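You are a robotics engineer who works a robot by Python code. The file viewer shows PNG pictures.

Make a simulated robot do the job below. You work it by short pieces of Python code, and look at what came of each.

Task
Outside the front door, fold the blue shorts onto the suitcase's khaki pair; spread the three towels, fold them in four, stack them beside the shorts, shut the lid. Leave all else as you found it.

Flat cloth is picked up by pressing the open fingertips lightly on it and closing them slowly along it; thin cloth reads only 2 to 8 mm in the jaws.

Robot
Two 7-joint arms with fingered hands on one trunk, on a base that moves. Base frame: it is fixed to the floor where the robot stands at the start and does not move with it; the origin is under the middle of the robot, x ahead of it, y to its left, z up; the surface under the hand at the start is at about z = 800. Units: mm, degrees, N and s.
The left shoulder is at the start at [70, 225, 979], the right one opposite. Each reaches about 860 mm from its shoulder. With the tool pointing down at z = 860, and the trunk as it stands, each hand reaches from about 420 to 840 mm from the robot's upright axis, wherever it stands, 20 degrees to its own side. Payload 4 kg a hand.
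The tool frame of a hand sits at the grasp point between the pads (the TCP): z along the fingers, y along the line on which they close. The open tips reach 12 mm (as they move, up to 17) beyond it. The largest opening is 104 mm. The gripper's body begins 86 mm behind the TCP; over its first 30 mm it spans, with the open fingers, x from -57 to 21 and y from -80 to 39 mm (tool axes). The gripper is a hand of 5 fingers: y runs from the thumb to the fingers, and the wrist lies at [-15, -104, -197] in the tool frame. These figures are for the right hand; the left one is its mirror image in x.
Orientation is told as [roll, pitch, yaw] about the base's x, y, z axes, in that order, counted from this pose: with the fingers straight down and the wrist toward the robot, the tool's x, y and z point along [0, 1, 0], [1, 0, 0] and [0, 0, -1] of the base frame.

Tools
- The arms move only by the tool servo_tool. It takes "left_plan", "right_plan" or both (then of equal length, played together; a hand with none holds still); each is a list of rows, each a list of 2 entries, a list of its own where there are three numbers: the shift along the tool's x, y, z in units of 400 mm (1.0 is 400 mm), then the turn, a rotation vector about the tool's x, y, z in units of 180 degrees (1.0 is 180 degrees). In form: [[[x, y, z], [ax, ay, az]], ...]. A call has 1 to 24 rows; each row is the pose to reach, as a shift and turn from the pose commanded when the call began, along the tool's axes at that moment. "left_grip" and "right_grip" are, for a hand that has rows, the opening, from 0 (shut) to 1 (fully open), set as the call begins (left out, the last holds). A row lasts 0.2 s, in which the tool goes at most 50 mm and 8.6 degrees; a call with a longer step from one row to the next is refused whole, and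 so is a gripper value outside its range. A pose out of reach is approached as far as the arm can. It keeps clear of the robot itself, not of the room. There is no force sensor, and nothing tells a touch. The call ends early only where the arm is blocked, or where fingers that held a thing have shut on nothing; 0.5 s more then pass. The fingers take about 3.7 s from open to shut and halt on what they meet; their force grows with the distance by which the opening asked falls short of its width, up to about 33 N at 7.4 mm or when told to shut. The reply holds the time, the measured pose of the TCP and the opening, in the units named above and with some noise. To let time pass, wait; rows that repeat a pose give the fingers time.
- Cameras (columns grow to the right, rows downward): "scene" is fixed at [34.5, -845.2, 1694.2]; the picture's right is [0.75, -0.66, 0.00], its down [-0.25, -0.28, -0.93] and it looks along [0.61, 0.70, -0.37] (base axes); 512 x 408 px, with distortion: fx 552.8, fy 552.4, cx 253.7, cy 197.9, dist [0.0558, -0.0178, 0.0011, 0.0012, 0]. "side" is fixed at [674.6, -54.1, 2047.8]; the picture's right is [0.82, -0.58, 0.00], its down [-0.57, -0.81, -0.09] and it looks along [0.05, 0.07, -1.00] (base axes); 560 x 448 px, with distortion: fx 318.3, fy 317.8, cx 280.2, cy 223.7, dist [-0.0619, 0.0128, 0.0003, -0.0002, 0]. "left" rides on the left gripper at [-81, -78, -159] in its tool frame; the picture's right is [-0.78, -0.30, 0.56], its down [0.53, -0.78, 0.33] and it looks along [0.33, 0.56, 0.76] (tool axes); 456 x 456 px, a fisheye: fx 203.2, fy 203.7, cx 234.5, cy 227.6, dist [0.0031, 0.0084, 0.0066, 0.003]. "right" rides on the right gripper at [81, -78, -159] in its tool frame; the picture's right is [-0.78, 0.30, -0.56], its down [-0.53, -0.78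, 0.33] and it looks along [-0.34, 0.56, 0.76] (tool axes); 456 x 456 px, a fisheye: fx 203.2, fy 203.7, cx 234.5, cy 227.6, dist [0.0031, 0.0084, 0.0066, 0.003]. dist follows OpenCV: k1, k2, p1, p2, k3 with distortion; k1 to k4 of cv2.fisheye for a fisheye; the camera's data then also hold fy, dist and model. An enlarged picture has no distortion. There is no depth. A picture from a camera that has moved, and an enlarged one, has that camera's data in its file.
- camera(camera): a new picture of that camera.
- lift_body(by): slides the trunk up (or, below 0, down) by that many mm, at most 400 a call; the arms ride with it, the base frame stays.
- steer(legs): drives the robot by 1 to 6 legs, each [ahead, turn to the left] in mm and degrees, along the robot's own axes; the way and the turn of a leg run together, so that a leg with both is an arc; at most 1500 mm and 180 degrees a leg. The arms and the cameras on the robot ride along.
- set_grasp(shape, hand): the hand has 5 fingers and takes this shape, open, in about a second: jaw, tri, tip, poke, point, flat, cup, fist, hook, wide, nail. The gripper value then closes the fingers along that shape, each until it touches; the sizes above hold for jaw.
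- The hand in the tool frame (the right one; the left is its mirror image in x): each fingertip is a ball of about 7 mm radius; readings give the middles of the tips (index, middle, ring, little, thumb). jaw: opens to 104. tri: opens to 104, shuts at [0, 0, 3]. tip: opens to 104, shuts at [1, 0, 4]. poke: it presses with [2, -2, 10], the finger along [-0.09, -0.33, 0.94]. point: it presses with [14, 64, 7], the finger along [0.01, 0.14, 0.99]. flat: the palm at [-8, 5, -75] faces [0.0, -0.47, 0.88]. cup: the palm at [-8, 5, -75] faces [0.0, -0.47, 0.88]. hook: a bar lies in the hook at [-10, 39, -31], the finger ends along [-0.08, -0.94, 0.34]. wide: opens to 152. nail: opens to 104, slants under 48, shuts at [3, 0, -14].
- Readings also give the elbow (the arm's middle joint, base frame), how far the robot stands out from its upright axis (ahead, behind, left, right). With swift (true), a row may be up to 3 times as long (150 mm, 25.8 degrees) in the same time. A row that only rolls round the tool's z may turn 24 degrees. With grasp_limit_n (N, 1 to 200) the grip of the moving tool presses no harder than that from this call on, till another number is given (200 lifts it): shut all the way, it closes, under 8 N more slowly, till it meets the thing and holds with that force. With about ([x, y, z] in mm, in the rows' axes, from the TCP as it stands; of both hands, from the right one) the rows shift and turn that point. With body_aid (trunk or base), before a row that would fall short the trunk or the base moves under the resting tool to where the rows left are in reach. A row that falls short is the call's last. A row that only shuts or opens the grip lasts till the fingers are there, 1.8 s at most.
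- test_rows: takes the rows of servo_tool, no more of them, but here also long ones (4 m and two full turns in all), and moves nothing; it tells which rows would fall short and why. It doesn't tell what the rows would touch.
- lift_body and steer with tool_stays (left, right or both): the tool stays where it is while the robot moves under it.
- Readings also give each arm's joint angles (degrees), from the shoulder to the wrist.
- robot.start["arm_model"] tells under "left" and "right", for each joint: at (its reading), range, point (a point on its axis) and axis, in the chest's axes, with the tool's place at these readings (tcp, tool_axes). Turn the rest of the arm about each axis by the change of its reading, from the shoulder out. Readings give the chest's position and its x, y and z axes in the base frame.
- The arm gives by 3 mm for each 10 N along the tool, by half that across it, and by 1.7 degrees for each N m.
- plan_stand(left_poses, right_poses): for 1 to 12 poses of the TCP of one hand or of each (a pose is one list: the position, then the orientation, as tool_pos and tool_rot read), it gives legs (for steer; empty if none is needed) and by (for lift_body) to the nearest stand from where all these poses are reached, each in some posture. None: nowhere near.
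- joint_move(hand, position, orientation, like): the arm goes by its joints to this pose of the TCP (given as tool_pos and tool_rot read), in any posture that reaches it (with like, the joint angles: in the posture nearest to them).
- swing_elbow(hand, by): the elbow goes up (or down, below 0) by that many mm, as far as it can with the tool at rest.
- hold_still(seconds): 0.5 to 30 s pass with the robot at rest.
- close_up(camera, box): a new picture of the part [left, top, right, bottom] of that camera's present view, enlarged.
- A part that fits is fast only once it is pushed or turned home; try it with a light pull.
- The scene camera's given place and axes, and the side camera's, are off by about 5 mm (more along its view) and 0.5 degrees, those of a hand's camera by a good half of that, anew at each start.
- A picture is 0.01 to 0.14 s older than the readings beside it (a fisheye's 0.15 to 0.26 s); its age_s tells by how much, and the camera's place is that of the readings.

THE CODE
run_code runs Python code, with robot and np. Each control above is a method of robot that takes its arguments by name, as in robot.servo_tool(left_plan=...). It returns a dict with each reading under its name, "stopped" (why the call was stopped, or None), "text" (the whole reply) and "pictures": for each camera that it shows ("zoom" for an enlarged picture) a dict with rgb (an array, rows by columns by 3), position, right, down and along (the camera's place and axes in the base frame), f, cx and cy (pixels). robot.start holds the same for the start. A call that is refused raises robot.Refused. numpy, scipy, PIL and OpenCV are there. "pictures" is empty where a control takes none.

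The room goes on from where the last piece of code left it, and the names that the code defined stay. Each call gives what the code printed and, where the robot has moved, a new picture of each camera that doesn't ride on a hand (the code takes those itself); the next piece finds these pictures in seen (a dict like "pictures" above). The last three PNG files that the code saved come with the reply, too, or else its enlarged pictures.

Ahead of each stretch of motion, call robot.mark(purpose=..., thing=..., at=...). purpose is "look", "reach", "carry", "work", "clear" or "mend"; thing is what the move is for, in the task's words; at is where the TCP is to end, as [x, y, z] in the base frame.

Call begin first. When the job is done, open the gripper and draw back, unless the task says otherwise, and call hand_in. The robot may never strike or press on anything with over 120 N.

Request:
begin()

```text
The code runs in /workdir/runs/start0.
time: 0.0
left_tool_pos: [591.8, 225.0, 1249.9]
left_tool_rot: [0.1, 0.0, -0.1]
left_gripper_width: 103.8
left_shape: jaw
left_fingertips: [[-6.5, 57.6, 3.0], [11.1, 58.9, 4.1], [27.9, 59.6, -0.3], [42.9, 56.4, -19.1], [0.1, -58.7, 1.4]]
left_joint angles: [141.1, 16.2, -100.9, 31.2, 102.9, -98.0, 14.5]
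left_elbow: [275.1, 298.0, 1228.0]
right_tool_pos: [497.6, -303.7, 1305.7]
right_tool_rot: [0.0, 0.1, 0.0]
right_gripper_width: 103.8
right_shape: jaw
right_fingertips: [[7.2, 57.2, 2.9], [-11.4, 58.3, 3.5], [-27.6, 58.5, 0.5], [-42.6, 57.1, -18.8], [-0.1, -58.9, 2.5]]
right_joint angles: [144.3, 25.0, -76.1, 34.8, -98.6, 115.0, -170.2]
right_elbow: [245.0, -347.0, 1231.0]
trunk travel left (down, up): [-474.0, 466.0]
robot x, y, heading: [1.5, -3.6, 0.0]
stands out: [670.0, 270.0, 360.0, 410.0]
chest position: [0.2, -0.0, 979.1]
chest axes: [[1.0, 0.0, -0.0002], [0.0, 1.0, 0.0], [0.0002, 0.0, 1.0]]
at 0 s; pictures: scene, side
```

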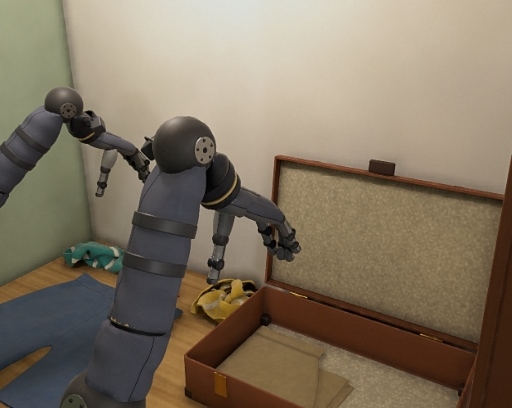

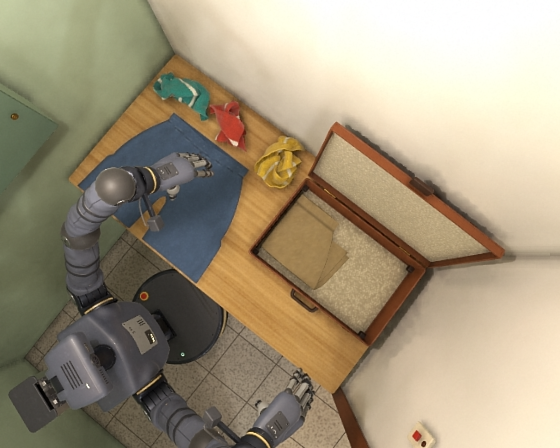

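```python
import numpy as np, cv2
from PIL import Image
print(robot.start.keys())
for k,v in robot.start['pictures'].items():
    print(k,{a:(b if a!='rgb' else b.shape) for a,b in v.items()})
print(robot.start['arm_model'])
print(robot.start['text'])
r=robot.close_up(camera='side',box=[50,40,330,300])
z=r['pictures']['zoom']; print({a:(b if a!='rgb' else b.shape) for a,b in z.items()})
Image.fromarray(z['rgb']).save('z1.png'); Z1=z
r=robot.close_up(camera='side',box=[230,110,520,400])
z=r['pictures']['zoom']; print({a:(b if a!='rgb' else b.shape) for a,b in z.items()})
Image.fromarray(z['rgb']).save('z2.png'); Z2=z
```

```text
dict_keys(['stopped', 'text', 'time', 'left_tool_pos', 'left_tool_rot', 'left_gripper_width', 'left_shape', 'left_fingertips', 'left_joint angles', 'left_elbow', 'right_tool_pos', 'right_tool_rot', 'right_gripper_width', 'right_shape', 'right_fingertips', 'right_joint angles', 'right_elbow', 'trunk travel left (down, up)', 'robot x, y, heading', 'stands out', 'chest position', 'chest axes', 'pictures', 'arm_model'])
scene {'position': array([  34.5, -845.2, 1694.2]), 'right': array([ 0.752 , -0.6592,  0.    ]), 'down': array([-0.246 , -0.2806, -0.9278]), 'along': array([ 0.6116,  0.6977, -0.3732]), 'f': 552.8, 'cx': 253.7, 'cy': 197.9, 'fy': 552.4, 'dist': array([ 0.0558, -0.0178,  0.0011,  0.0012,  0.    ]), 'model': 'radial', 'age_s': 0.028, 'rgb': (408, 512, 3)}
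right {'position': array([ 418.5, -222.7, 1465.1]), 'right': array([ 0.295 , -0.7767,  0.5565]), 'down': array([-0.7787, -0.5329, -0.3311]), 'along': array([ 0.5537, -0.3357, -0.762 ]), 'f': 203.2, 'cx': 234.5, 'cy': 227.6, 'fy': 203.7, 'dist': array([0.0031, 0.0084, 0.0066, 0.003 ]), 'model': 'fisheye', 'age_s': 0.222, 'rgb': (456, 456, 3)}
left {'position': array([ 513.5,  143.4, 1409. ]), 'right': array([-0.299 , -0.7735, -0.5588]), 'down': array([-0.7749,  0.5386, -0.3308]), 'along': array([ 0.5567,  0.3341, -0.7605]), 'f': 203.2, 'cx': 234.5, 'cy': 227.6, 'fy': 203.7, 'dist': array([0.0031, 0.0084, 0.0066, 0.003 ]), 'model': 'fisheye', 'age_s': 0.174, 'rgb': (456, 456, 3)}
side {'position': array([ 674.6,  -54.1, 2047.8]), 'right': array([ 0.8168, -0.5769,  0.    ]), 'down': array([-0.5745, -0.8134, -0.0911]), 'along': array([ 0.0526,  0.0744, -0.9958]), 'f': 318.3, 'cx': 280.2, 'cy': 223.7, 'fy': 317.8, 'dist': array([-0.0619,  0.0128,  0.0003, -0.0002,  0.    ]), 'model': 'radial', 'age_s': 0.03, 'rgb': (448, 560, 3)}
{'left': {'at': [141.13, 16.21, -100.93, 31.23, 102.87, -98.04, 14.47], 'range': [[-66.0, 170.0], [-23.0, 147.0], [-147.0, 147.0], [2.0, 144.0], [-164.0, 164.0], [-115.0, 115.0], [-172.0, 172.0]], 'point': [[69.8, 155.0, 0.1], [69.8, 225.0, 0.1], [129.5, 252.7, 74.1], [275.0, 298.3, 248.7], [343.4, 292.5, 323.1], [486.9, 239.8, 468.2], [520.0, 239.9, 424.3]], 'axis': [[0.0, -1.0, 0.0], [-0.7787, 0.0, 0.6275], [-0.6025, -0.2792, -0.7477], [0.7313, 0.182, -0.6573], [-0.6809, 0.25, -0.6884], [-0.2011, -0.9676, -0.1526], [-0.602, -0.0008, 0.7985]], 'slides': [False, False, False, False, False, False, False], 'tcp': [591.4, 225.1, 271.0], 'tool_axes': [[0.0015, 1.0, 0.0022], [1.0, -0.0015, 0.0003], [0.0003, 0.0022, -1.0]]}, 'right': {'at': [144.29, 25.04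, -76.08, 34.8, -98.63, 115.03, -170.22], 'range': [[-66.0, 170.0], [-23.0, 147.0], [-147.0, 147.0], [2.0, 144.0], [-164.0, 164.0], [-115.0, 115.0], [-172.0, 172.0]], 'point': [[69.8, -155.0, 0.1], [69.8, -225.0, 0.1], [122.2, -266.9, 72.9], [245.2, -347.0, 252.4], [296.1, -351.0, 339.8], [392.9, -318.4, 524.2], [426.0, -318.5, 480.2]], 'axis': [[0.0, -1.0, 0.0], [0.8121, 0.0, -0.5835], [0.5287, -0.4232, 0.7358], [-0.8477, -0.218, 0.4837], [0.4594, 0.1544, 0.8747], [-0.1353, 0.9855, -0.1029], [0.601, -0.001, -0.7992]], 'slides': [False, False, False, False, False, False, False], 'tcp': [497.2, -303.7, 326.8], 'tool_axes': [[0.0005, 1.0, -0.0008], [1.0, -0.0005, -0.001], [-0.001, -0.0008, -1.0]]}}
time: 0.0
left_tool_pos: [591.8, 225.0, 1249.9]
left_tool_rot: [0.1, 0.0, -0.1]
left_gripper_width: 103.8
left_shape: jaw
left_fingertips: [[-6.5, 57.6, 3.0], [11.1, 58.9, 4.1], [27.9, 59.6, -0.3], [42.9, 56.4, -19.1], [0.1, -58.7, 1.4]]
left_joint angles: [141.1, 16.2, -100.9, 31.2, 102.9, -98.0, 14.5]
left_elbow: [275.1, 298.0, 1228.0]
right_tool_pos: [497.6, -303.7, 1305.7]
right_tool_rot: [0.0, 0.1, 0.0]
right_gripper_width: 103.8
right_shape: jaw
right_fingertips: [[7.2, 57.2, 2.9], [-11.4, 58.3, 3.5], [-27.6, 58.5, 0.5], [-42.6, 57.1, -18.8], [-0.1, -58.9, 2.5]]
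right_joint angles: [144.3, 25.0, -76.1, 34.8, -98.6, 115.0, -170.2]
right_elbow: [245.0, -347.0, 1231.0]
trunk travel left (down, up): [-474.0, 466.0]
robot x, y, heading: [1.5, -3.6, 0.0]
stands out: [670.0, 270.0, 360.0, 410.0]
chest position: [0.2, -0.0, 979.1]
chest axes: [[1.0, 0.0, -0.0002], [0.0, 1.0, 0.0], [0.0002, 0.0, 1.0]]
{'position': array([ 674.6,  -54.1, 2047.8]), 'right': array([ 0.8168, -0.5769,  0.    ]), 'down': array([-0.5745, -0.8134, -0.0911]), 'along': array([ 0.0526,  0.0744, -0.9958]), 'f': 521.2, 'cx': 436.0, 'cy': 316.1, 'age_s': 0.03, 'rgb': (445, 560, 3)}
{'position': array([ 674.6,  -54.1, 2047.8]), 'right': array([ 0.8168, -0.5769,  0.    ]), 'down': array([-0.5745, -0.8134, -0.0911]), 'along': array([ 0.0526,  0.0744, -0.9958]), 'f': 466.4, 'cx': 132.9, 'cy': 173.8, 'age_s': 0.03, 'rgb': (445, 560, 3)}
at 0 s; pictures: z1.png, z2.png
```

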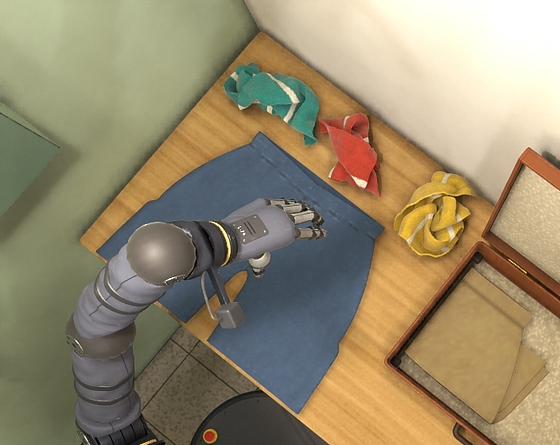

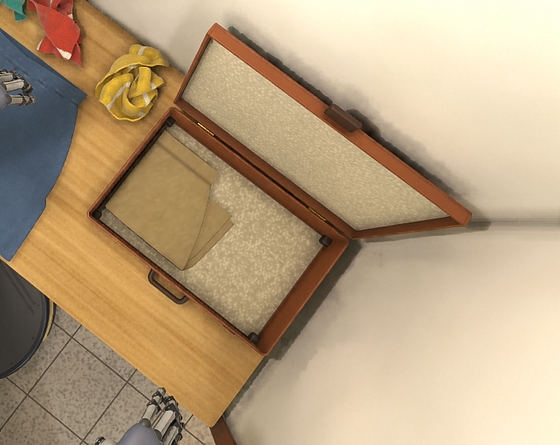

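```python
import numpy as np, cv2
from PIL import Image, ImageDraw
from scipy.spatial.transform import Rotation as Rot
def project(c,P):
    P=np.asarray(P,float); d=P-c['position']
    x=d@c['right']; y=d@c['down']; z=d@c['along']
    fy=c.get('fy',c['f']); m=c.get('model')
    if m=='fisheye':
        r=np.hypot(x,y); th=np.arctan2(r,z); k=c['dist']
        td=th*(1+k[0]*th**2+k[1]*th**4+k[2]*th**6+k[3]*th**8)
        s=td/np.maximum(r,1e-9); a=x*s; b=y*s
    else:
        zz=np.where(z>1e-6,z,1e-6)
        a=x/zz; b=y/zz
        if m=='radial':
            k1,k2,p1,p2,k3=c['dist']; r2=a*a+b*b; r2c=np.minimum(r2,2.0)
            f=1+k1*r2c+k2*r2c**2+k3*r2c**3
            a,b=a*f+2*p1*a*b+p2*(r2+2*a*a), b*f+p1*(r2+2*b*b)+2*p2*a*b
    return np.stack([c['f']*a+c['cx'],fy*b+c['cy']],-1)
def ray(c,uv):
    uv=np.asarray(uv,float); fy=c.get('fy',c['f']); m=c.get('model')
    a=(uv[0]-c['cx'])/c['f']; b=(uv[1]-c['cy'])/fy
    if m=='fisheye':
        td=np.hypot(a,b); th=td; k=c['dist']
        for i in range(20): th=td/(1+k[0]*th**2+k[1]*th**4+k[2]*th**6+k[3]*th**8)
        v=np.array([np.sin(th)*a/max(td,1e-9),np.sin(th)*b/max(td,1e-9),np.cos(th)])
    else:
        if m=='radial':
            K=np.array([[c['f'],0,c['cx']],[0,fy,c['cy']],[0,0,1]])
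            a,b=cv2.undistortPoints(uv.reshape(1,1,2),K,np.array(c['dist'])).ravel()
        v=np.array([a,b,1.]); v/=np.linalg.norm(v)
    return v[0]*c['right']+v[1]*c['down']+v[2]*c['along']
def onz(c,uv,z):
    d=ray(c,uv); return c['position']+d*(z-c['position'][2])/d[2]
def tri(*obs):
    A=np.zeros((3,3)); b=np.zeros(3)
    for c,uv in obs:
        d=ray(c,uv); M=np.eye(3)-np.outer(d,d); A+=M; b+=M@c['position']
    p=np.linalg.solve(A,b)
    e=[np.linalg.norm(np.cross(p-c['position'],ray(c,uv))) for c,uv in obs]
    return p.round(1),np.round(e,1)
def ortho(c,xr,yr,z,s=1.0,grid=50,name=None):
    # picture: up=+x, left=+y ; s px per mm
    xs=np.arange(xr[1],xr[0],-1/s); ys=np.arange(yr[1],yr[0],-1/s)
    X,Y=np.meshgrid(xs,ys,indexing='ij')
    uv=project(c,np.stack([X,Y,np.full_like(X,z)],-1)).astype(np.float32)
    im=cv2.remap(c['rgb'],uv[...,0],uv[...,1],cv2.INTER_CUBIC)
    raw=im.copy()
    if grid:
        ov=im.copy()
        for x in range(int(np.ceil(xr[0]/grid))*grid,int(xr[1])+1,grid):
            v=int(round((xr[1]-x)*s)); cv2.line(ov,(0,v),(im.shape[1],v),(255,255,255),1)
        for y in range(int(np.ceil(yr[0]/grid))*grid,int(yr[1])+1,grid):
            u=int(round((yr[1]-y)*s)); cv2.line(ov,(u,0),(u,im.shape[0]),(255,255,255),1)
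        im=cv2.addWeighted(im,0.75,ov,0.25,0)
        for x in range(int(np.ceil(xr[0]/grid))*grid,int(xr[1])+1,grid):
            v=int(round((xr[1]-x)*s)); cv2.putText(im,str(x),(2,v+4),cv2.FONT_HERSHEY_SIMPLEX,0.38,(255,0,255),1,cv2.LINE_AA)
        for y in range(int(np.ceil(yr[0]/grid))*grid,int(yr[1])+1,grid):
            u=int(round((yr[1]-y)*s)); cv2.putText(im,str(y),(u-12,11),cv2.FONT_HERSHEY_SIMPLEX,0.38,(255,0,255),1,cv2.LINE_AA)
    if name: Image.fromarray(im).save(name)
    return im
def zoom(cam,box):
    return robot.close_up(camera=cam,box=[int(b) for b in box])['pictures']['zoom']
def cam(name): return robot.camera(camera=name)['pictures'][name]
def save(c,name,k=1):
    im=c['rgb'] if isinstance(c,dict) else c
    if k!=1: im=cv2.resize(im,None,fx=k,fy=k,interpolation=cv2.INTER_CUBIC)
    Image.fromarray(im).save(name)
S=robot.start['pictures']
ortho(S['side'],(200,1100),(-650,900),800,0.75,100,'o1.png')
save(S['left'],'l.png',2); save(S['right'],'r.png',2)
```

```text
at 0 s; pictures: o1.png, l.png, r.png
```

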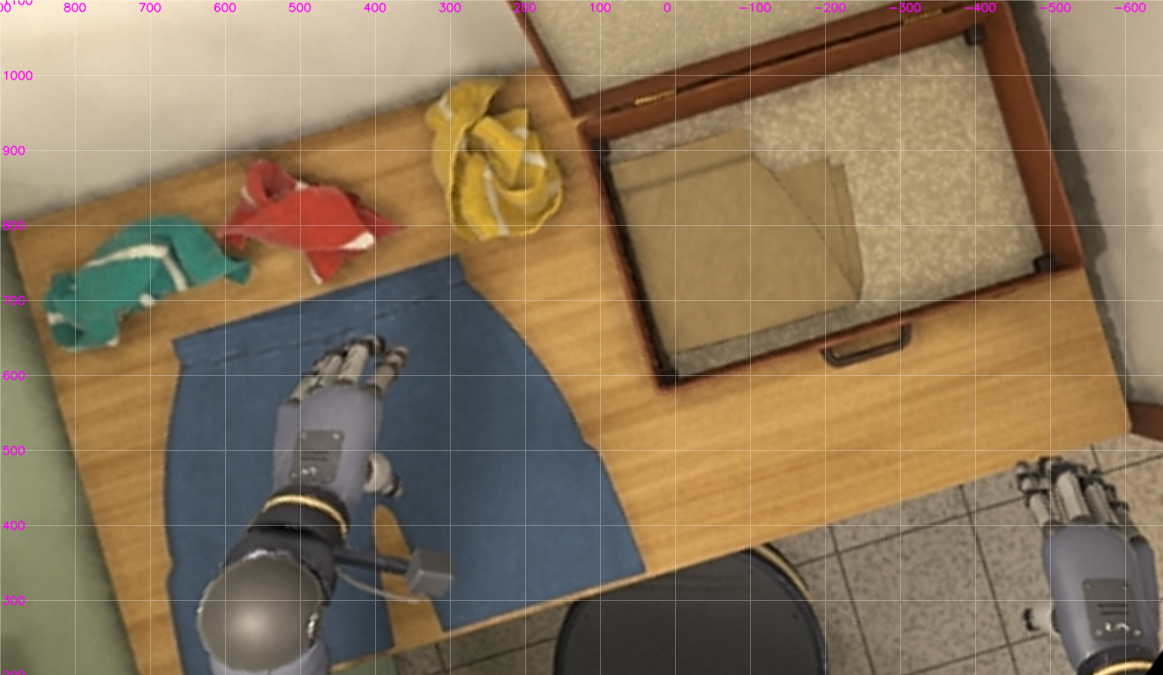

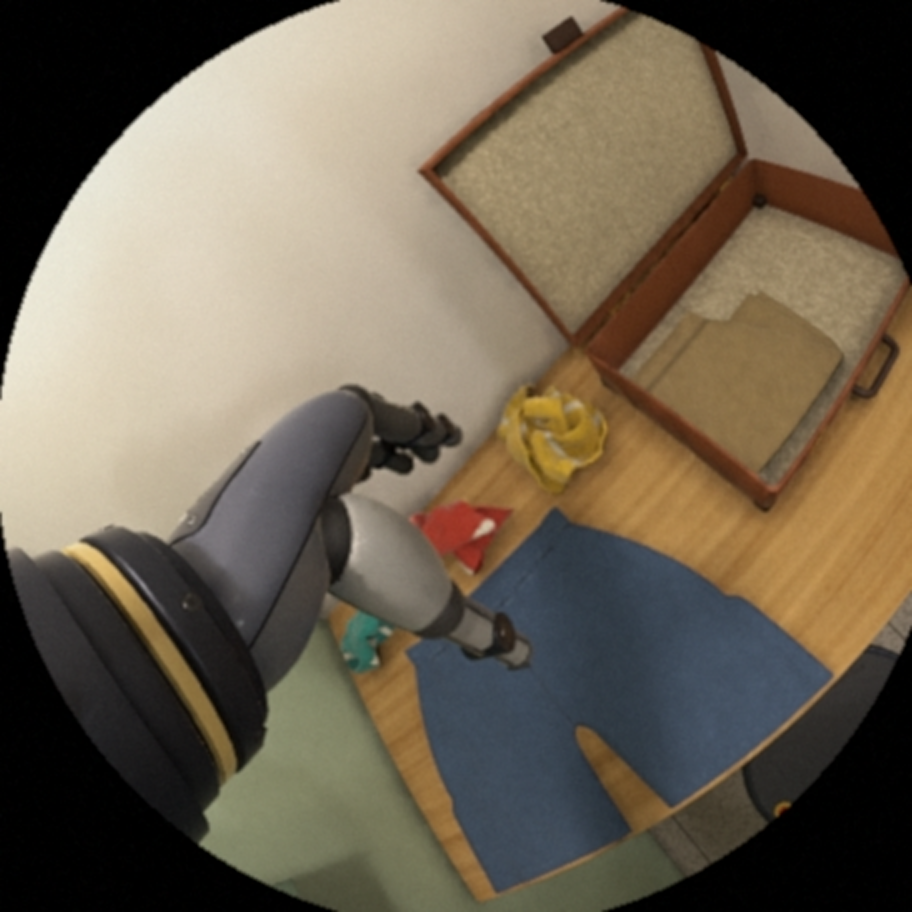

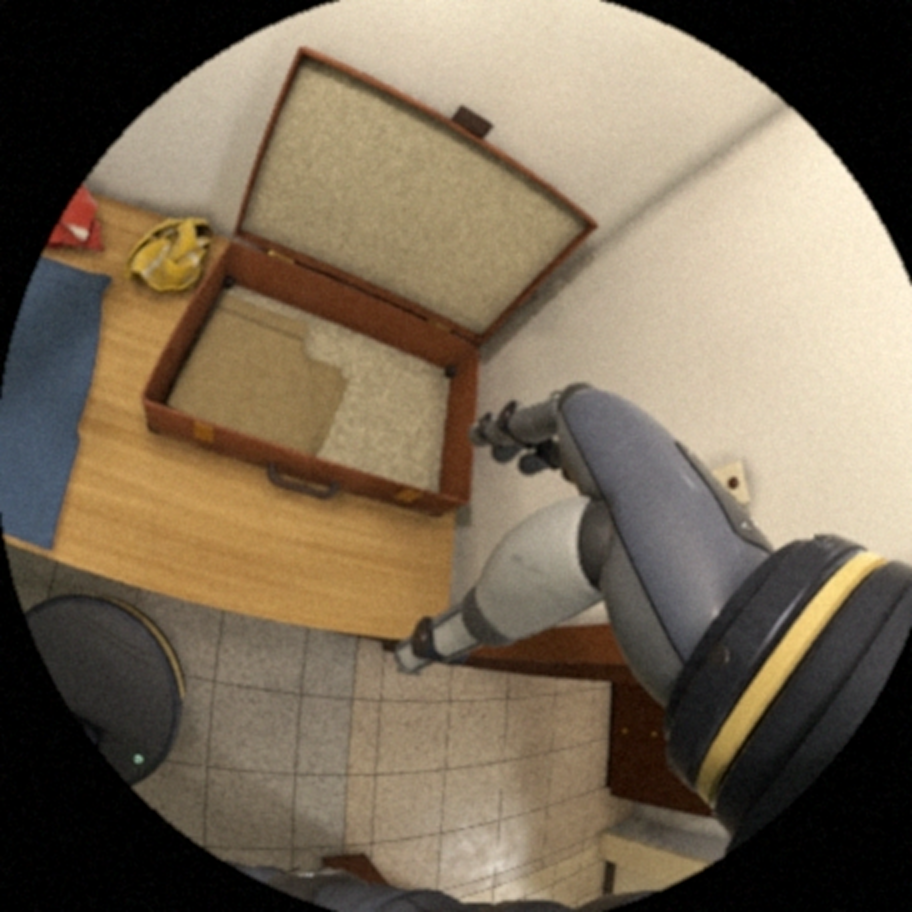

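```python
L0=cam('left'); R0=cam('right'); SC0=cam('scene'); SD0=cam('side')
ortho(L0,(50,1100),(-650,900),800,0.7,100,'o1.png')
ortho(R0,(50,1100),(-650,900),800,0.7,100,'o2.png')
ortho(SD0,(50,1100),(-650,900),800,0.7,100,'o3.png')
```

```text
at 0 s; pictures: o1.png, o2.png, o3.png
```

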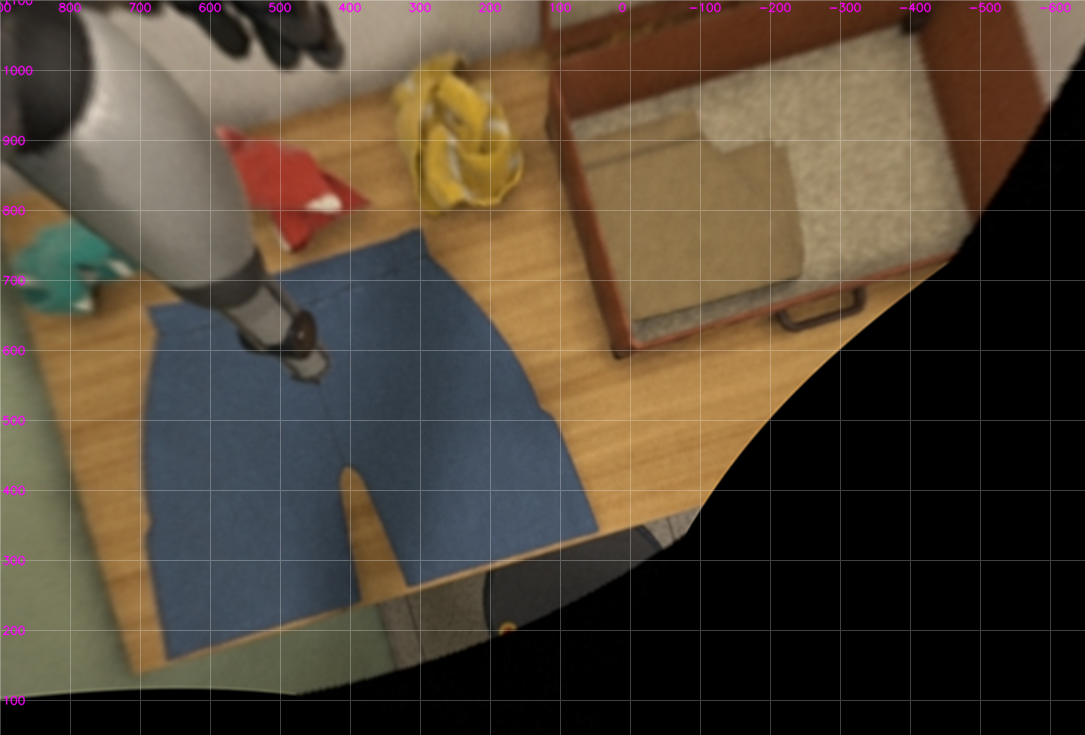

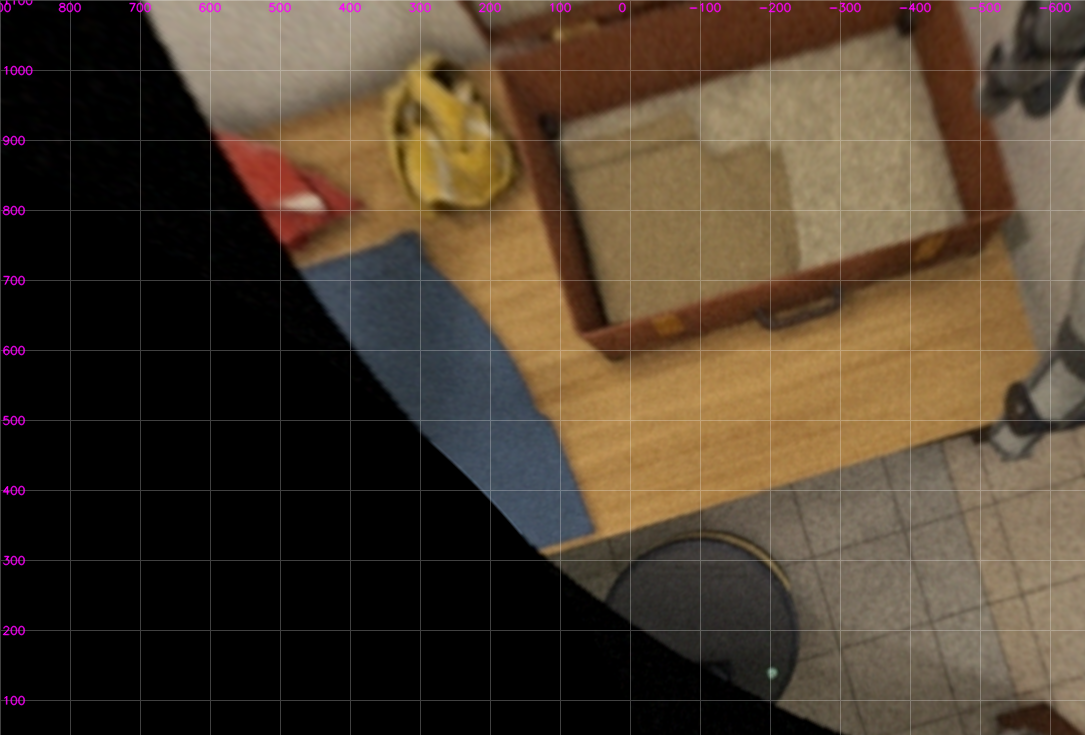

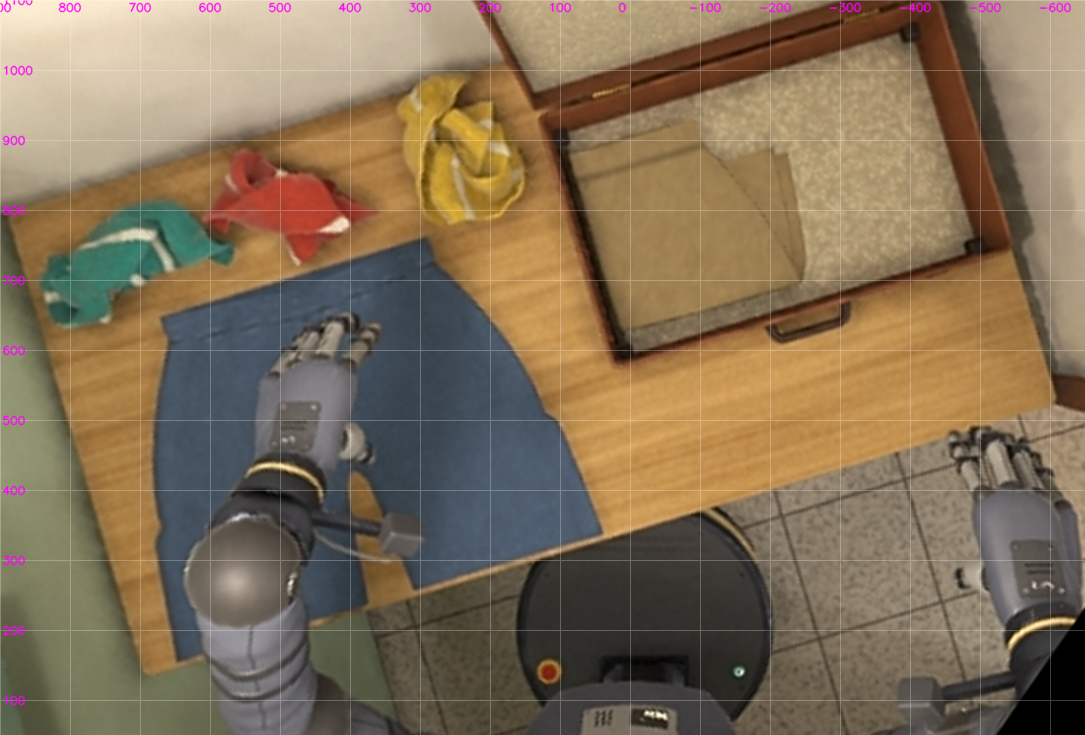

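```python
ortho(SD0,(-900,1200),(-1300,1200),0,0.42,200,'o1.png')
a=zoom('side',[0,200,280,448]); save(a,'a.png',1.6)
b=zoom('scene',[170,130,512,408]); save(b,'b.png',2)
```

```text
at 0 s; pictures: o1.png, a.png, b.png
```

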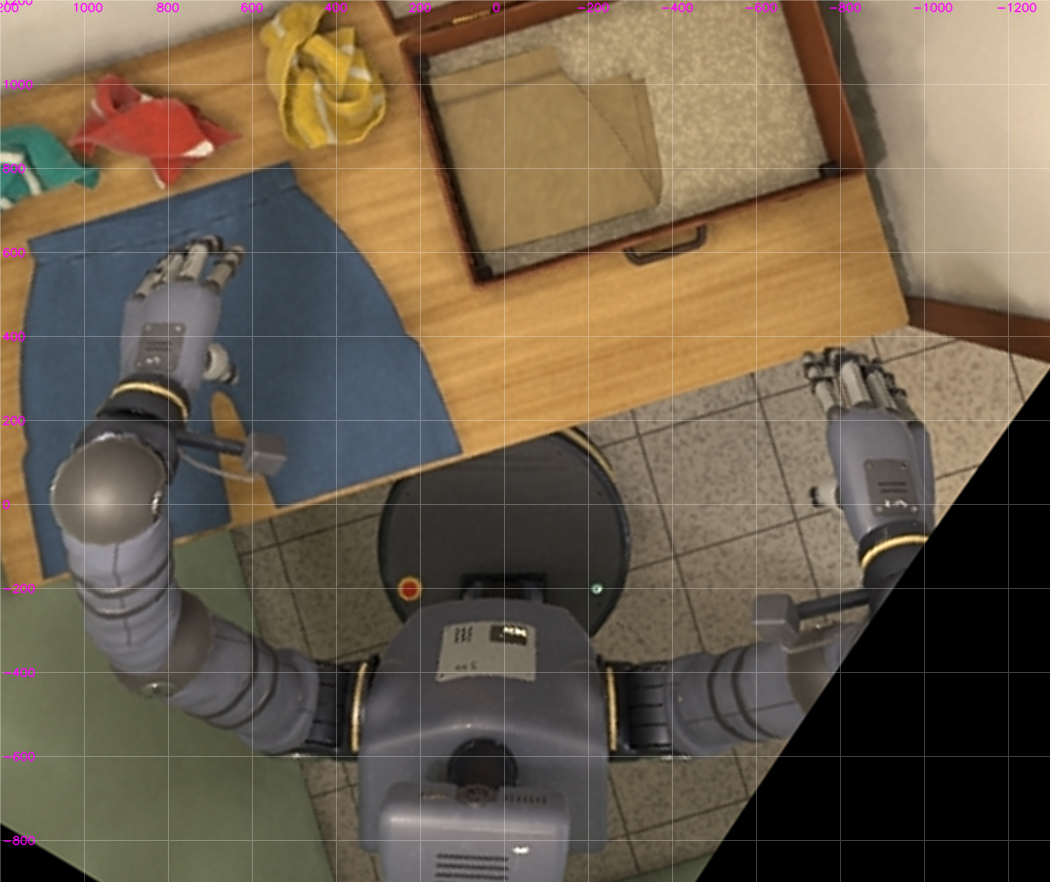

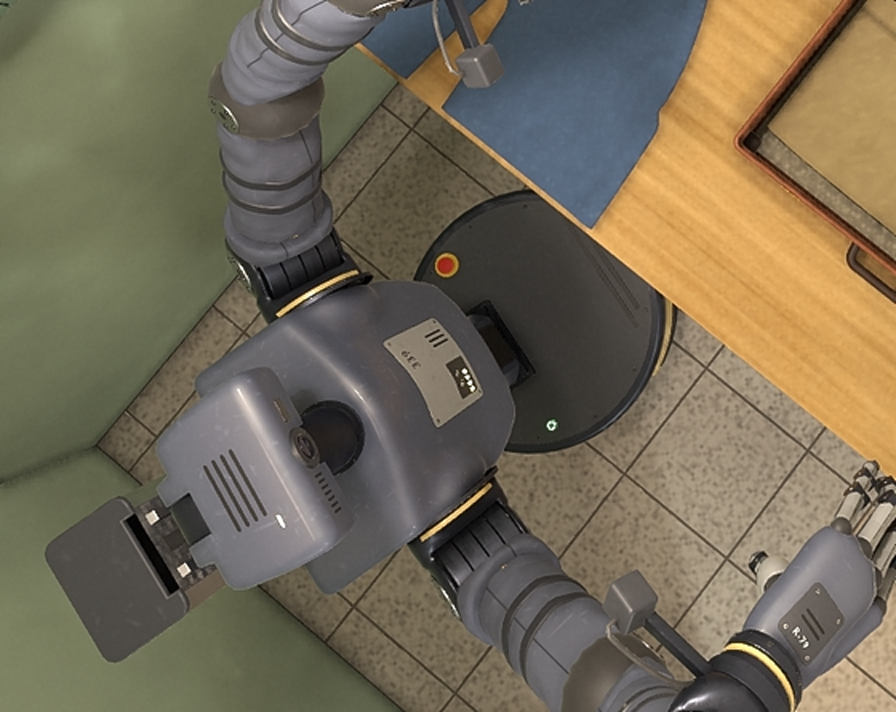

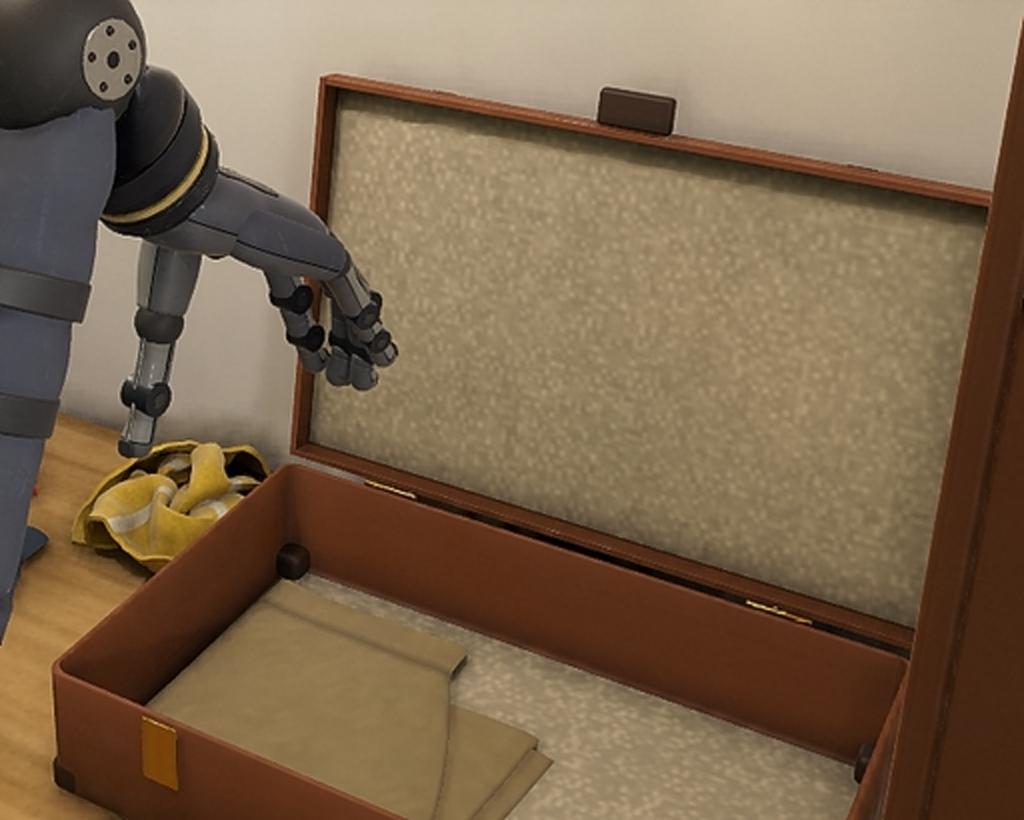

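```python
import time
TH=np.radians(16.0)
def mkT():
    global RT
    RT=np.array([[np.cos(TH),-np.sin(TH),0],[np.sin(TH),np.cos(TH),0],[0,0,1]])
mkT()
def T2B(p): return np.asarray(p,float)@RT.T
def B2T(p): return np.asarray(p,float)@RT
def ortT(c,xr,yr,z,s=1.0,grid=50,name=None,raw=False):
    xs=np.arange(xr[1],xr[0],-1/s); ys=np.arange(yr[1],yr[0],-1/s)
    X,Y=np.meshgrid(xs,ys,indexing='ij')
    P=T2B(np.stack([X,Y,np.full_like(X,z)],-1))
    uv=project(c,P).astype(np.float32)
    im=cv2.remap(c['rgb'],uv[...,0],uv[...,1],cv2.INTER_CUBIC)
    if raw: return im
    if grid:
        ov=im.copy()
        gx=range(int(np.ceil(xr[0]/grid))*grid,int(xr[1])+1,grid); gy=range(int(np.ceil(yr[0]/grid))*grid,int(yr[1])+1,grid)
        for x in gx:
            v=int(round((xr[1]-x)*s)); cv2.line(ov,(0,v),(im.shape[1],v),(255,255,255),1)
        for y in gy:
            u=int(round((yr[1]-y)*s)); cv2.line(ov,(u,0),(u,im.shape[0]),(255,255,255),1)
        im=cv2.addWeighted(im,0.75,ov,0.25,0)
        for x in gx:
            v=int(round((xr[1]-x)*s)); cv2.putText(im,str(x),(2,v+4),cv2.FONT_HERSHEY_SIMPLEX,0.38,(0,0,0),1,cv2.LINE_AA)
        for y in gy:
            u=int(round((yr[1]-y)*s)); cv2.putText(im,str(y),(u-12,11),cv2.FONT_HERSHEY_SIMPLEX,0.38,(0,0,0),1,cv2.LINE_AA)
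    if name: Image.fromarray(im).save(name)
    return im
def zoomT(camname,c,xr,yr,z):
    P=T2B([[x,y,z] for x in xr for y in yr]); uv=project(c,P)
    H,W=c['rgb'].shape[:2]
    b=[max(0,uv[:,0].min()-2),max(0,uv[:,1].min()-2),min(W,uv[:,0].max()+2),min(H,uv[:,1].max()+2)]
    return zoom(camname,b)
def crops(items,name,half=24,k=6):
    # items: (camera dict, base point) ; shows a crop around the projected point with pixel ticks
    out=[]
    for c,P in items:
        uv=project(c,P); u,v=int(round(uv[0])),int(round(uv[1]))
        M=np.array([[1/k,0,u-half],[0,1/k,v-half]],np.float32)
        im=cv2.warpAffine(c['rgb'],M,(2*half*k,2*half*k),flags=cv2.INTER_CUBIC|cv2.WARP_INVERSE_MAP)
        q=((uv-[u-half,v-half])*k).round().astype(int)
        cv2.drawMarker(im,tuple(int(t) for t in q),(255,0,255),cv2.MARKER_CROSS,9,1)
        cv2.putText(im,f"{uv[0]:.1f},{uv[1]:.1f}",(3,12),cv2.FONT_HERSHEY_SIMPLEX,0.45,(255,255,255),1,cv2.LINE_AA)
        out.append(im)
    n=4
    while len(out)%n: out.append(np.zeros_like(out[0]))
    Image.fromarray(np.vstack([np.hstack(out[i:i+n]) for i in range(0,len(out),n)])).save(name)
ortT(L0,(300,1060),(-300,680),800,1.1,50,'o1.png')
ortT(SD0,(300,1060),(-300,680),800,1.1,50,'o2.png')
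ortT(R0,(300,1060),(-760,220),800,1.1,50,'o3.png')
```

```text
at 0 s; pictures: o1.png, o2.png, o3.png
```

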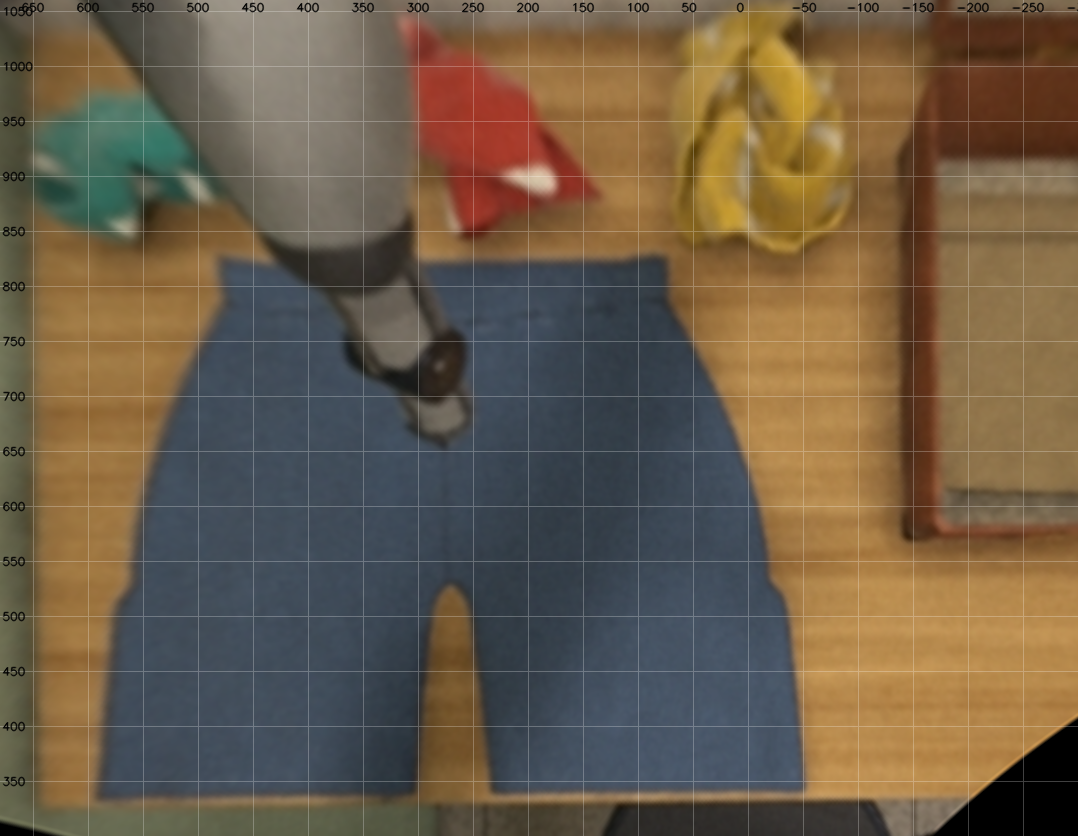

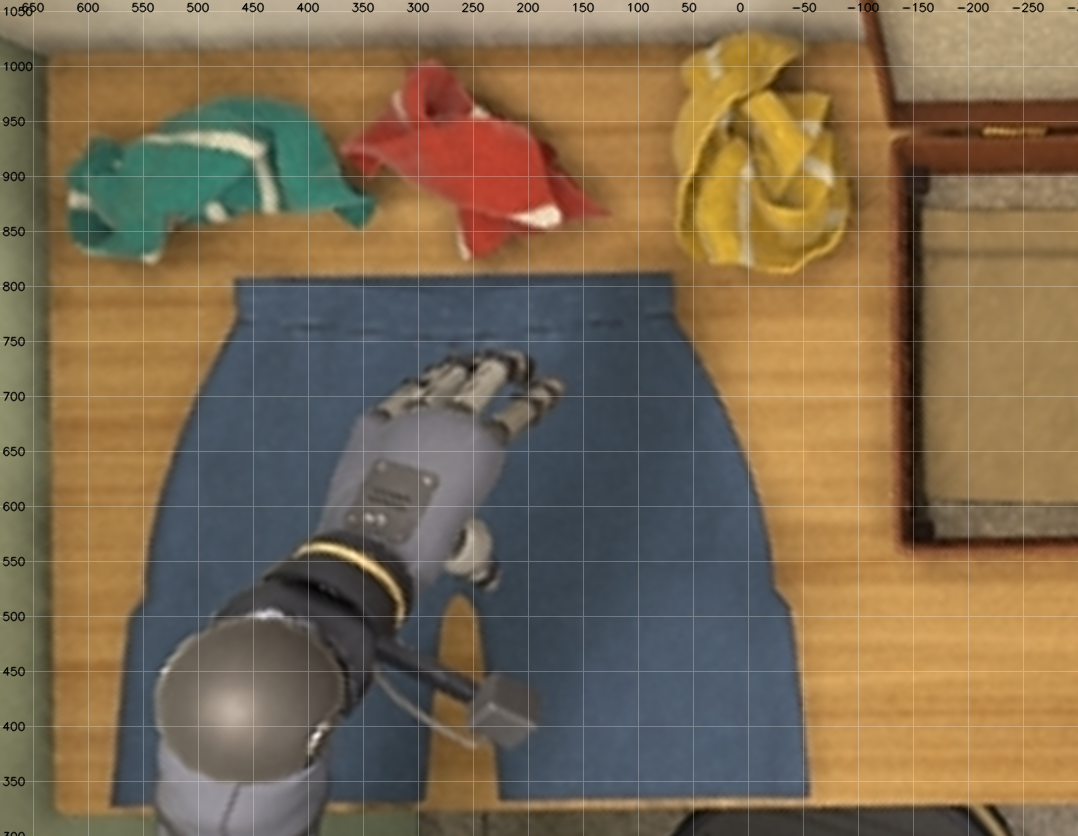

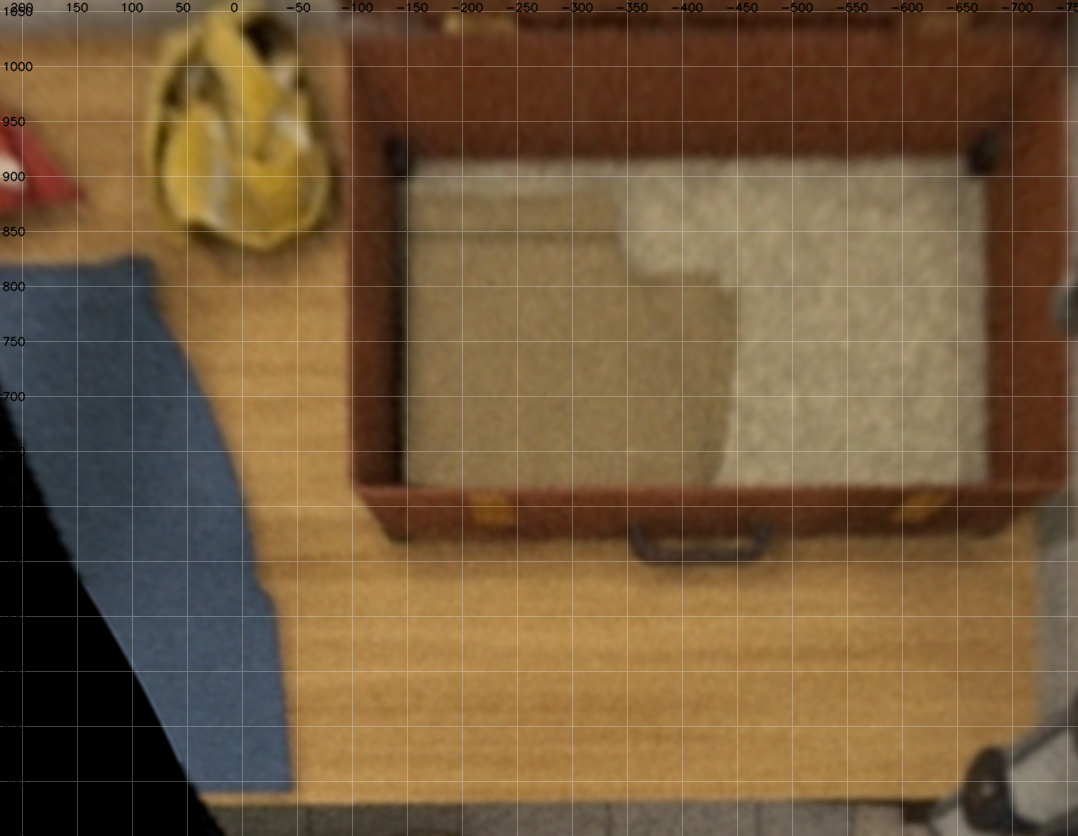

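```python
def zc(camname,c,P,half=16,out=280):
    uv=project(c,P); H,W=c['rgb'].shape[:2]
    if not (0<uv[0]<W and 0<uv[1]<H): return None
    b=[max(0,uv[0]-half),max(0,uv[1]-half),min(W,uv[0]+half),min(H,uv[1]+half)]
    return zoom(camname,b)
ptsT={'wR':(825,75,803),'wL':(825,480,803),'hRo':(340,-50,803),'hRi':(340,232,803),'hLo':(335,592,803),'cr':(528,270,803)}
cams={'side':SD0,'left':L0,'right':R0,'scene':SC0}
for i,ks in enumerate([['wR','wL','hRo'],['hRi','hLo','cr']]):
    crops([(cams[n],T2B(ptsT[k])) for k in ks for n in cams],f'c{i}.png',half=14,k=10)
ptsT.update({'rFL':(570,-140,900),'rBL':(925,-140,900),'rFR':(570,-685,900)})
crops([(cams[n],T2B(ptsT[k])) for k in ['rFL','rBL','rFR'] for n in cams],f'c2.png',half=14,k=10)
```

```text
at 0 s; pictures: c0.png, c1.png, c2.png
```

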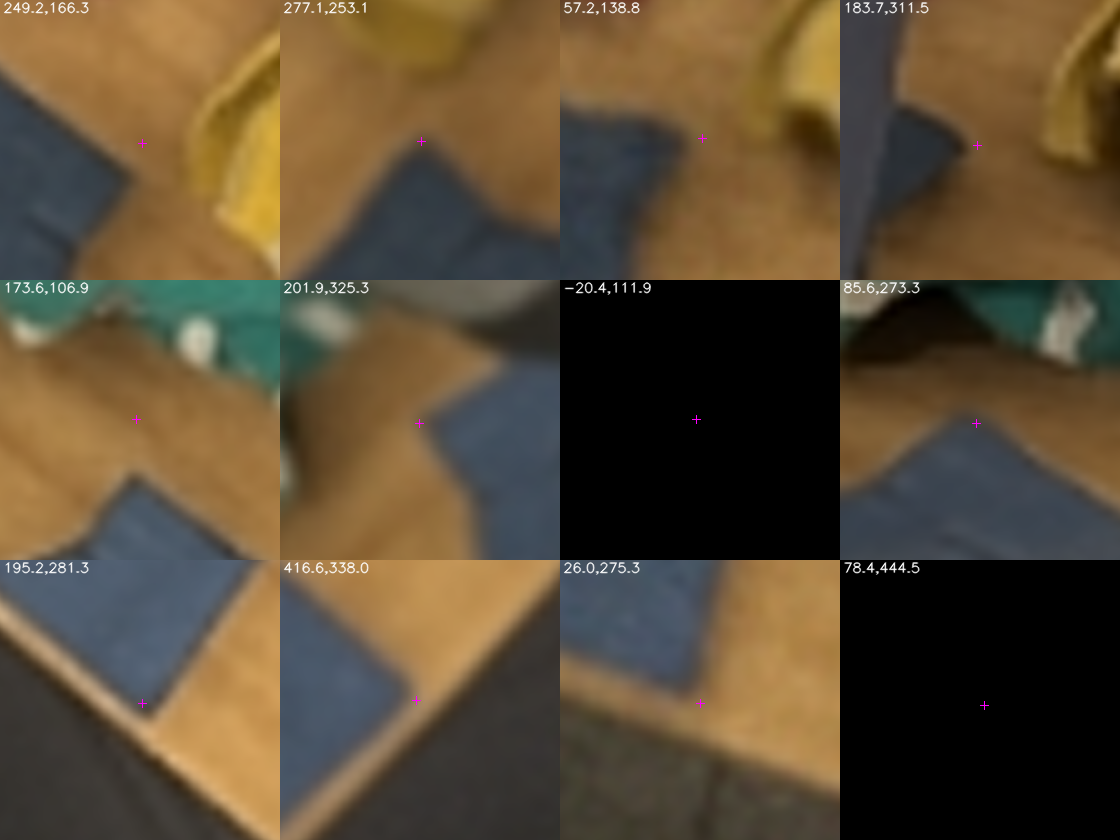

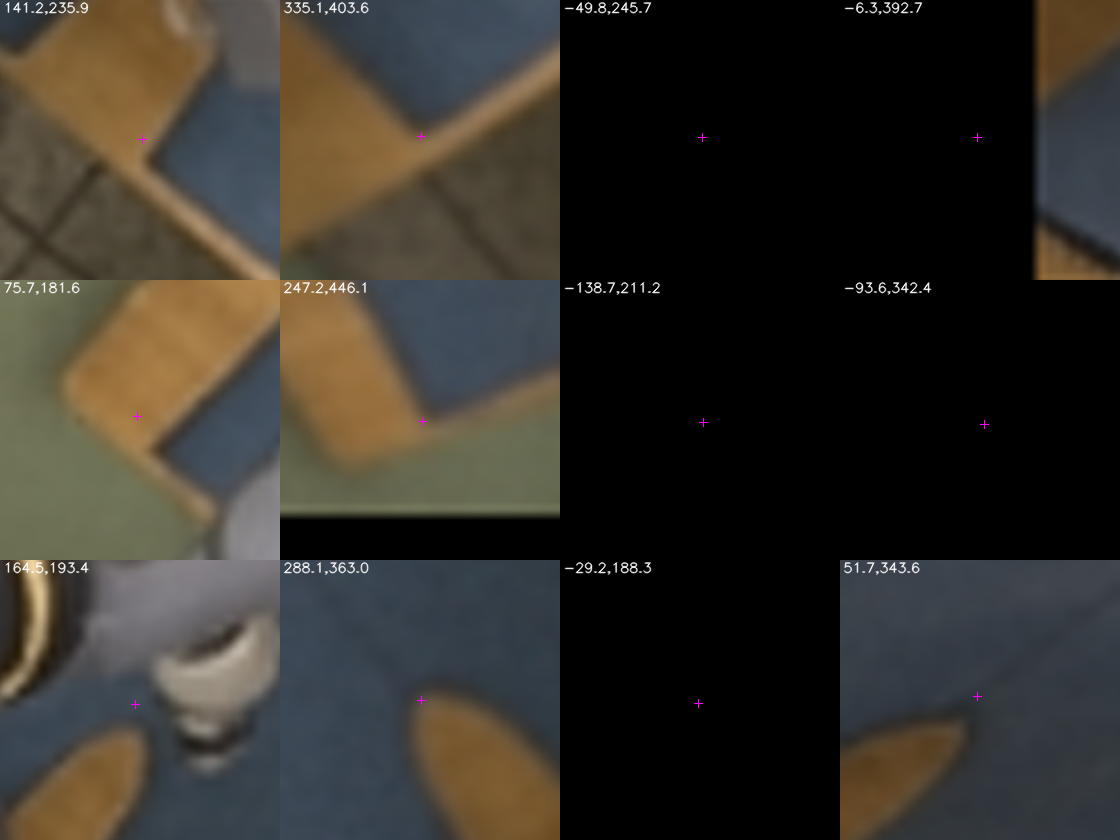

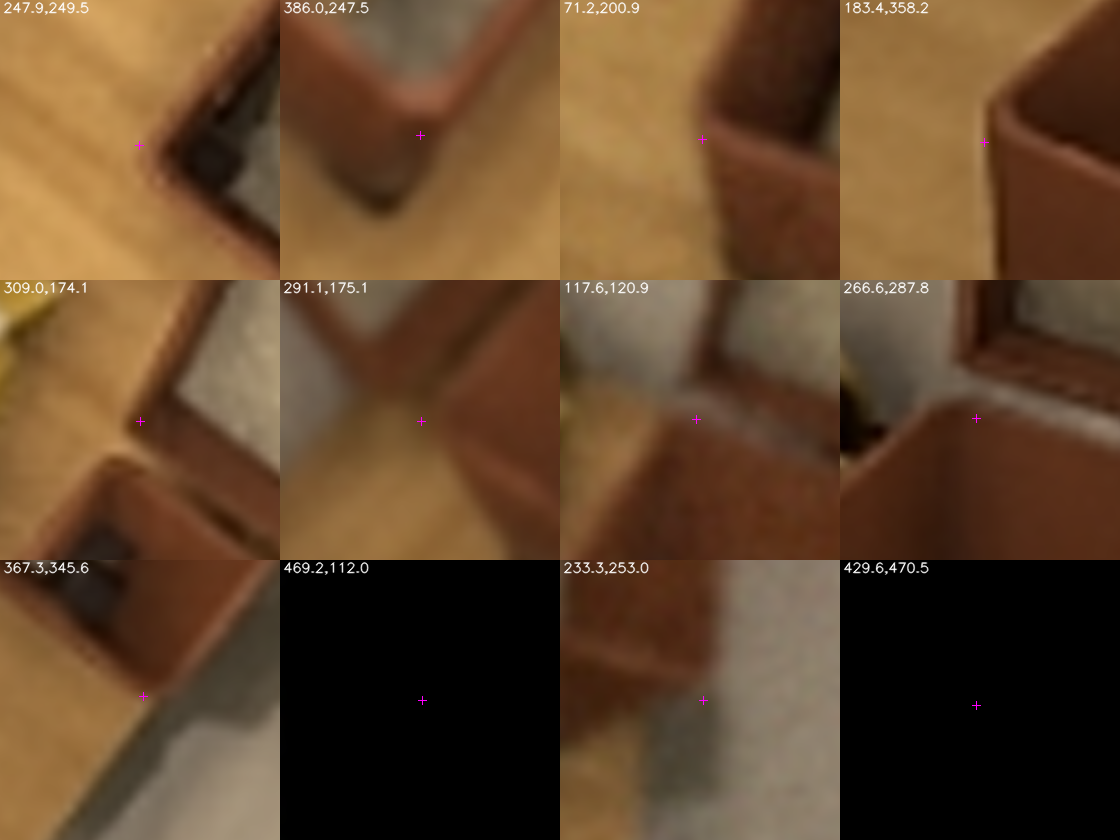

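```python
from scipy.optimize import least_squares
obs={'wR':{'side':(248.5,169.8),'left':(277.3,252.8),'right':(56.0,137.8),'scene':(183.0,311.5)},
'wL':{'side':(173.4,112.1),'left':(201.9,325.0),'scene':(84.8,271.8)},
'hRo':{'side':(195.8,283.0),'left':(416.6,337.4),'right':(25.5,274.7)},
'hRi':{'side':(141.5,238.2),'left':(335.4,403.4)},
'hLo':{'side':(76.9,185.1),'left':(247.7,446.7)},
'cr':{'side':(164.5,195.7),'left':(288.3,362.5),'scene':(50.8,345.8)},
'rFL':{'side':(249.5,250.8),'left':(386.2,245.2),'right':(71.5,198.7),'scene':(184.6,354.8)},
'rBL':{'side':(306.5,177.8),'left':(292.2,174.3),'right':(115.5,120.0),'scene':(264.2,285.8)},
'rFR':{'side':(368.2,345.3),'right':(234.2,250.5)},
'lTL':{'side':(335,123),'left':(211.5,85.5),'right':(151.3,23.8),'scene':(276,156)},
'lTR':{'side':(504,255),'right':(297.8,112.3)}}
def adj(c,d):
    c=dict(c); R=Rot.from_rotvec(np.radians(d[3:6])).as_matrix()
    c['position']=c['position']+d[:3]
    for k in('right','down','along'): c[k]=R@c[k]
    return c
names=list(cams); keys=list(obs)
P0=np.array([tri(*[(cams[n],uv) for n,uv in obs[k].items()])[0] for k in keys])
def res(x):
    D=x[:24].reshape(4,6); P=x[24:].reshape(-1,3); r=[]
    for i,n in enumerate(names):
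        s=1 if n in('side','scene') else 0.55
        r+=list(D[i,:3]/(5*s))+list(D[i,3:]/(0.4*s))
        c=adj(cams[n],D[i])
        for j,k in enumerate(keys):
            if n in obs[k]: r+=list((project(c,P[j])-obs[k][n])/(0.5 if k[0]!='l' else 1.2))
    zs=P[[keys.index(k) for k in('wR','wL','hRo','hRi','hLo','cr')],2]; r+=list((zs-zs.mean())/2)
    zs=P[[keys.index(k) for k in('rFL','rBL','rFR')],2]; r+=list((zs-zs.mean())/1)
    return np.array(r)
sol=least_squares(res,np.r_[np.zeros(24),P0.ravel()])
D=sol.x[:24].reshape(4,6); print(names); print(D.round(2), np.sqrt((sol.fun**2).mean()))
for k,p in zip(keys,sol.x[24:].reshape(-1,3)): print(k,B2T(p).round(1))
CAL={n:D[i] for i,n in enumerate(names)}
crops([(adj(cams[n],CAL[n]),T2B(p)) for p in [(950,-410,1285),(930,-140,910)] for n in cams],'c0.png',half=28,k=5)
save(zoom('side',[400,160,450,210]),'a.png'); save(zoom('scene',[355,145,410,190]),'b.png')
```

```text
['side', 'left', 'right', 'scene']
[[-2.28 -0.63  6.58  0.19 -0.23 -0.17]
 [-0.8   0.05 -0.72 -0.17  0.13  0.14]
 [ 0.21 -0.75 -1.41 -0.18  0.08 -0.13]
 [ 4.25  2.94  0.47  0.05  0.4  -0.18]] 0.6790416027698337
wR [819.   72.  806.6]
wL [816.7 470.2 810.8]
hRo [340.1 -52.5 806.7]
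hRi [338.4 228.1 806.9]
hLo [331.4 583.7 807.1]
cr [524.5 267.2 803.2]
rFL [ 571.3 -143.6  908.7]
rBL [ 912.4 -140.3  909.1]
rFR [ 574.2 -683.6  908.8]
lTL [ 986.8 -135.9 1254.4]
lTR [ 990.8 -692.8 1251.8]
at 0 s; pictures: c0.png, a.png, b.png
```

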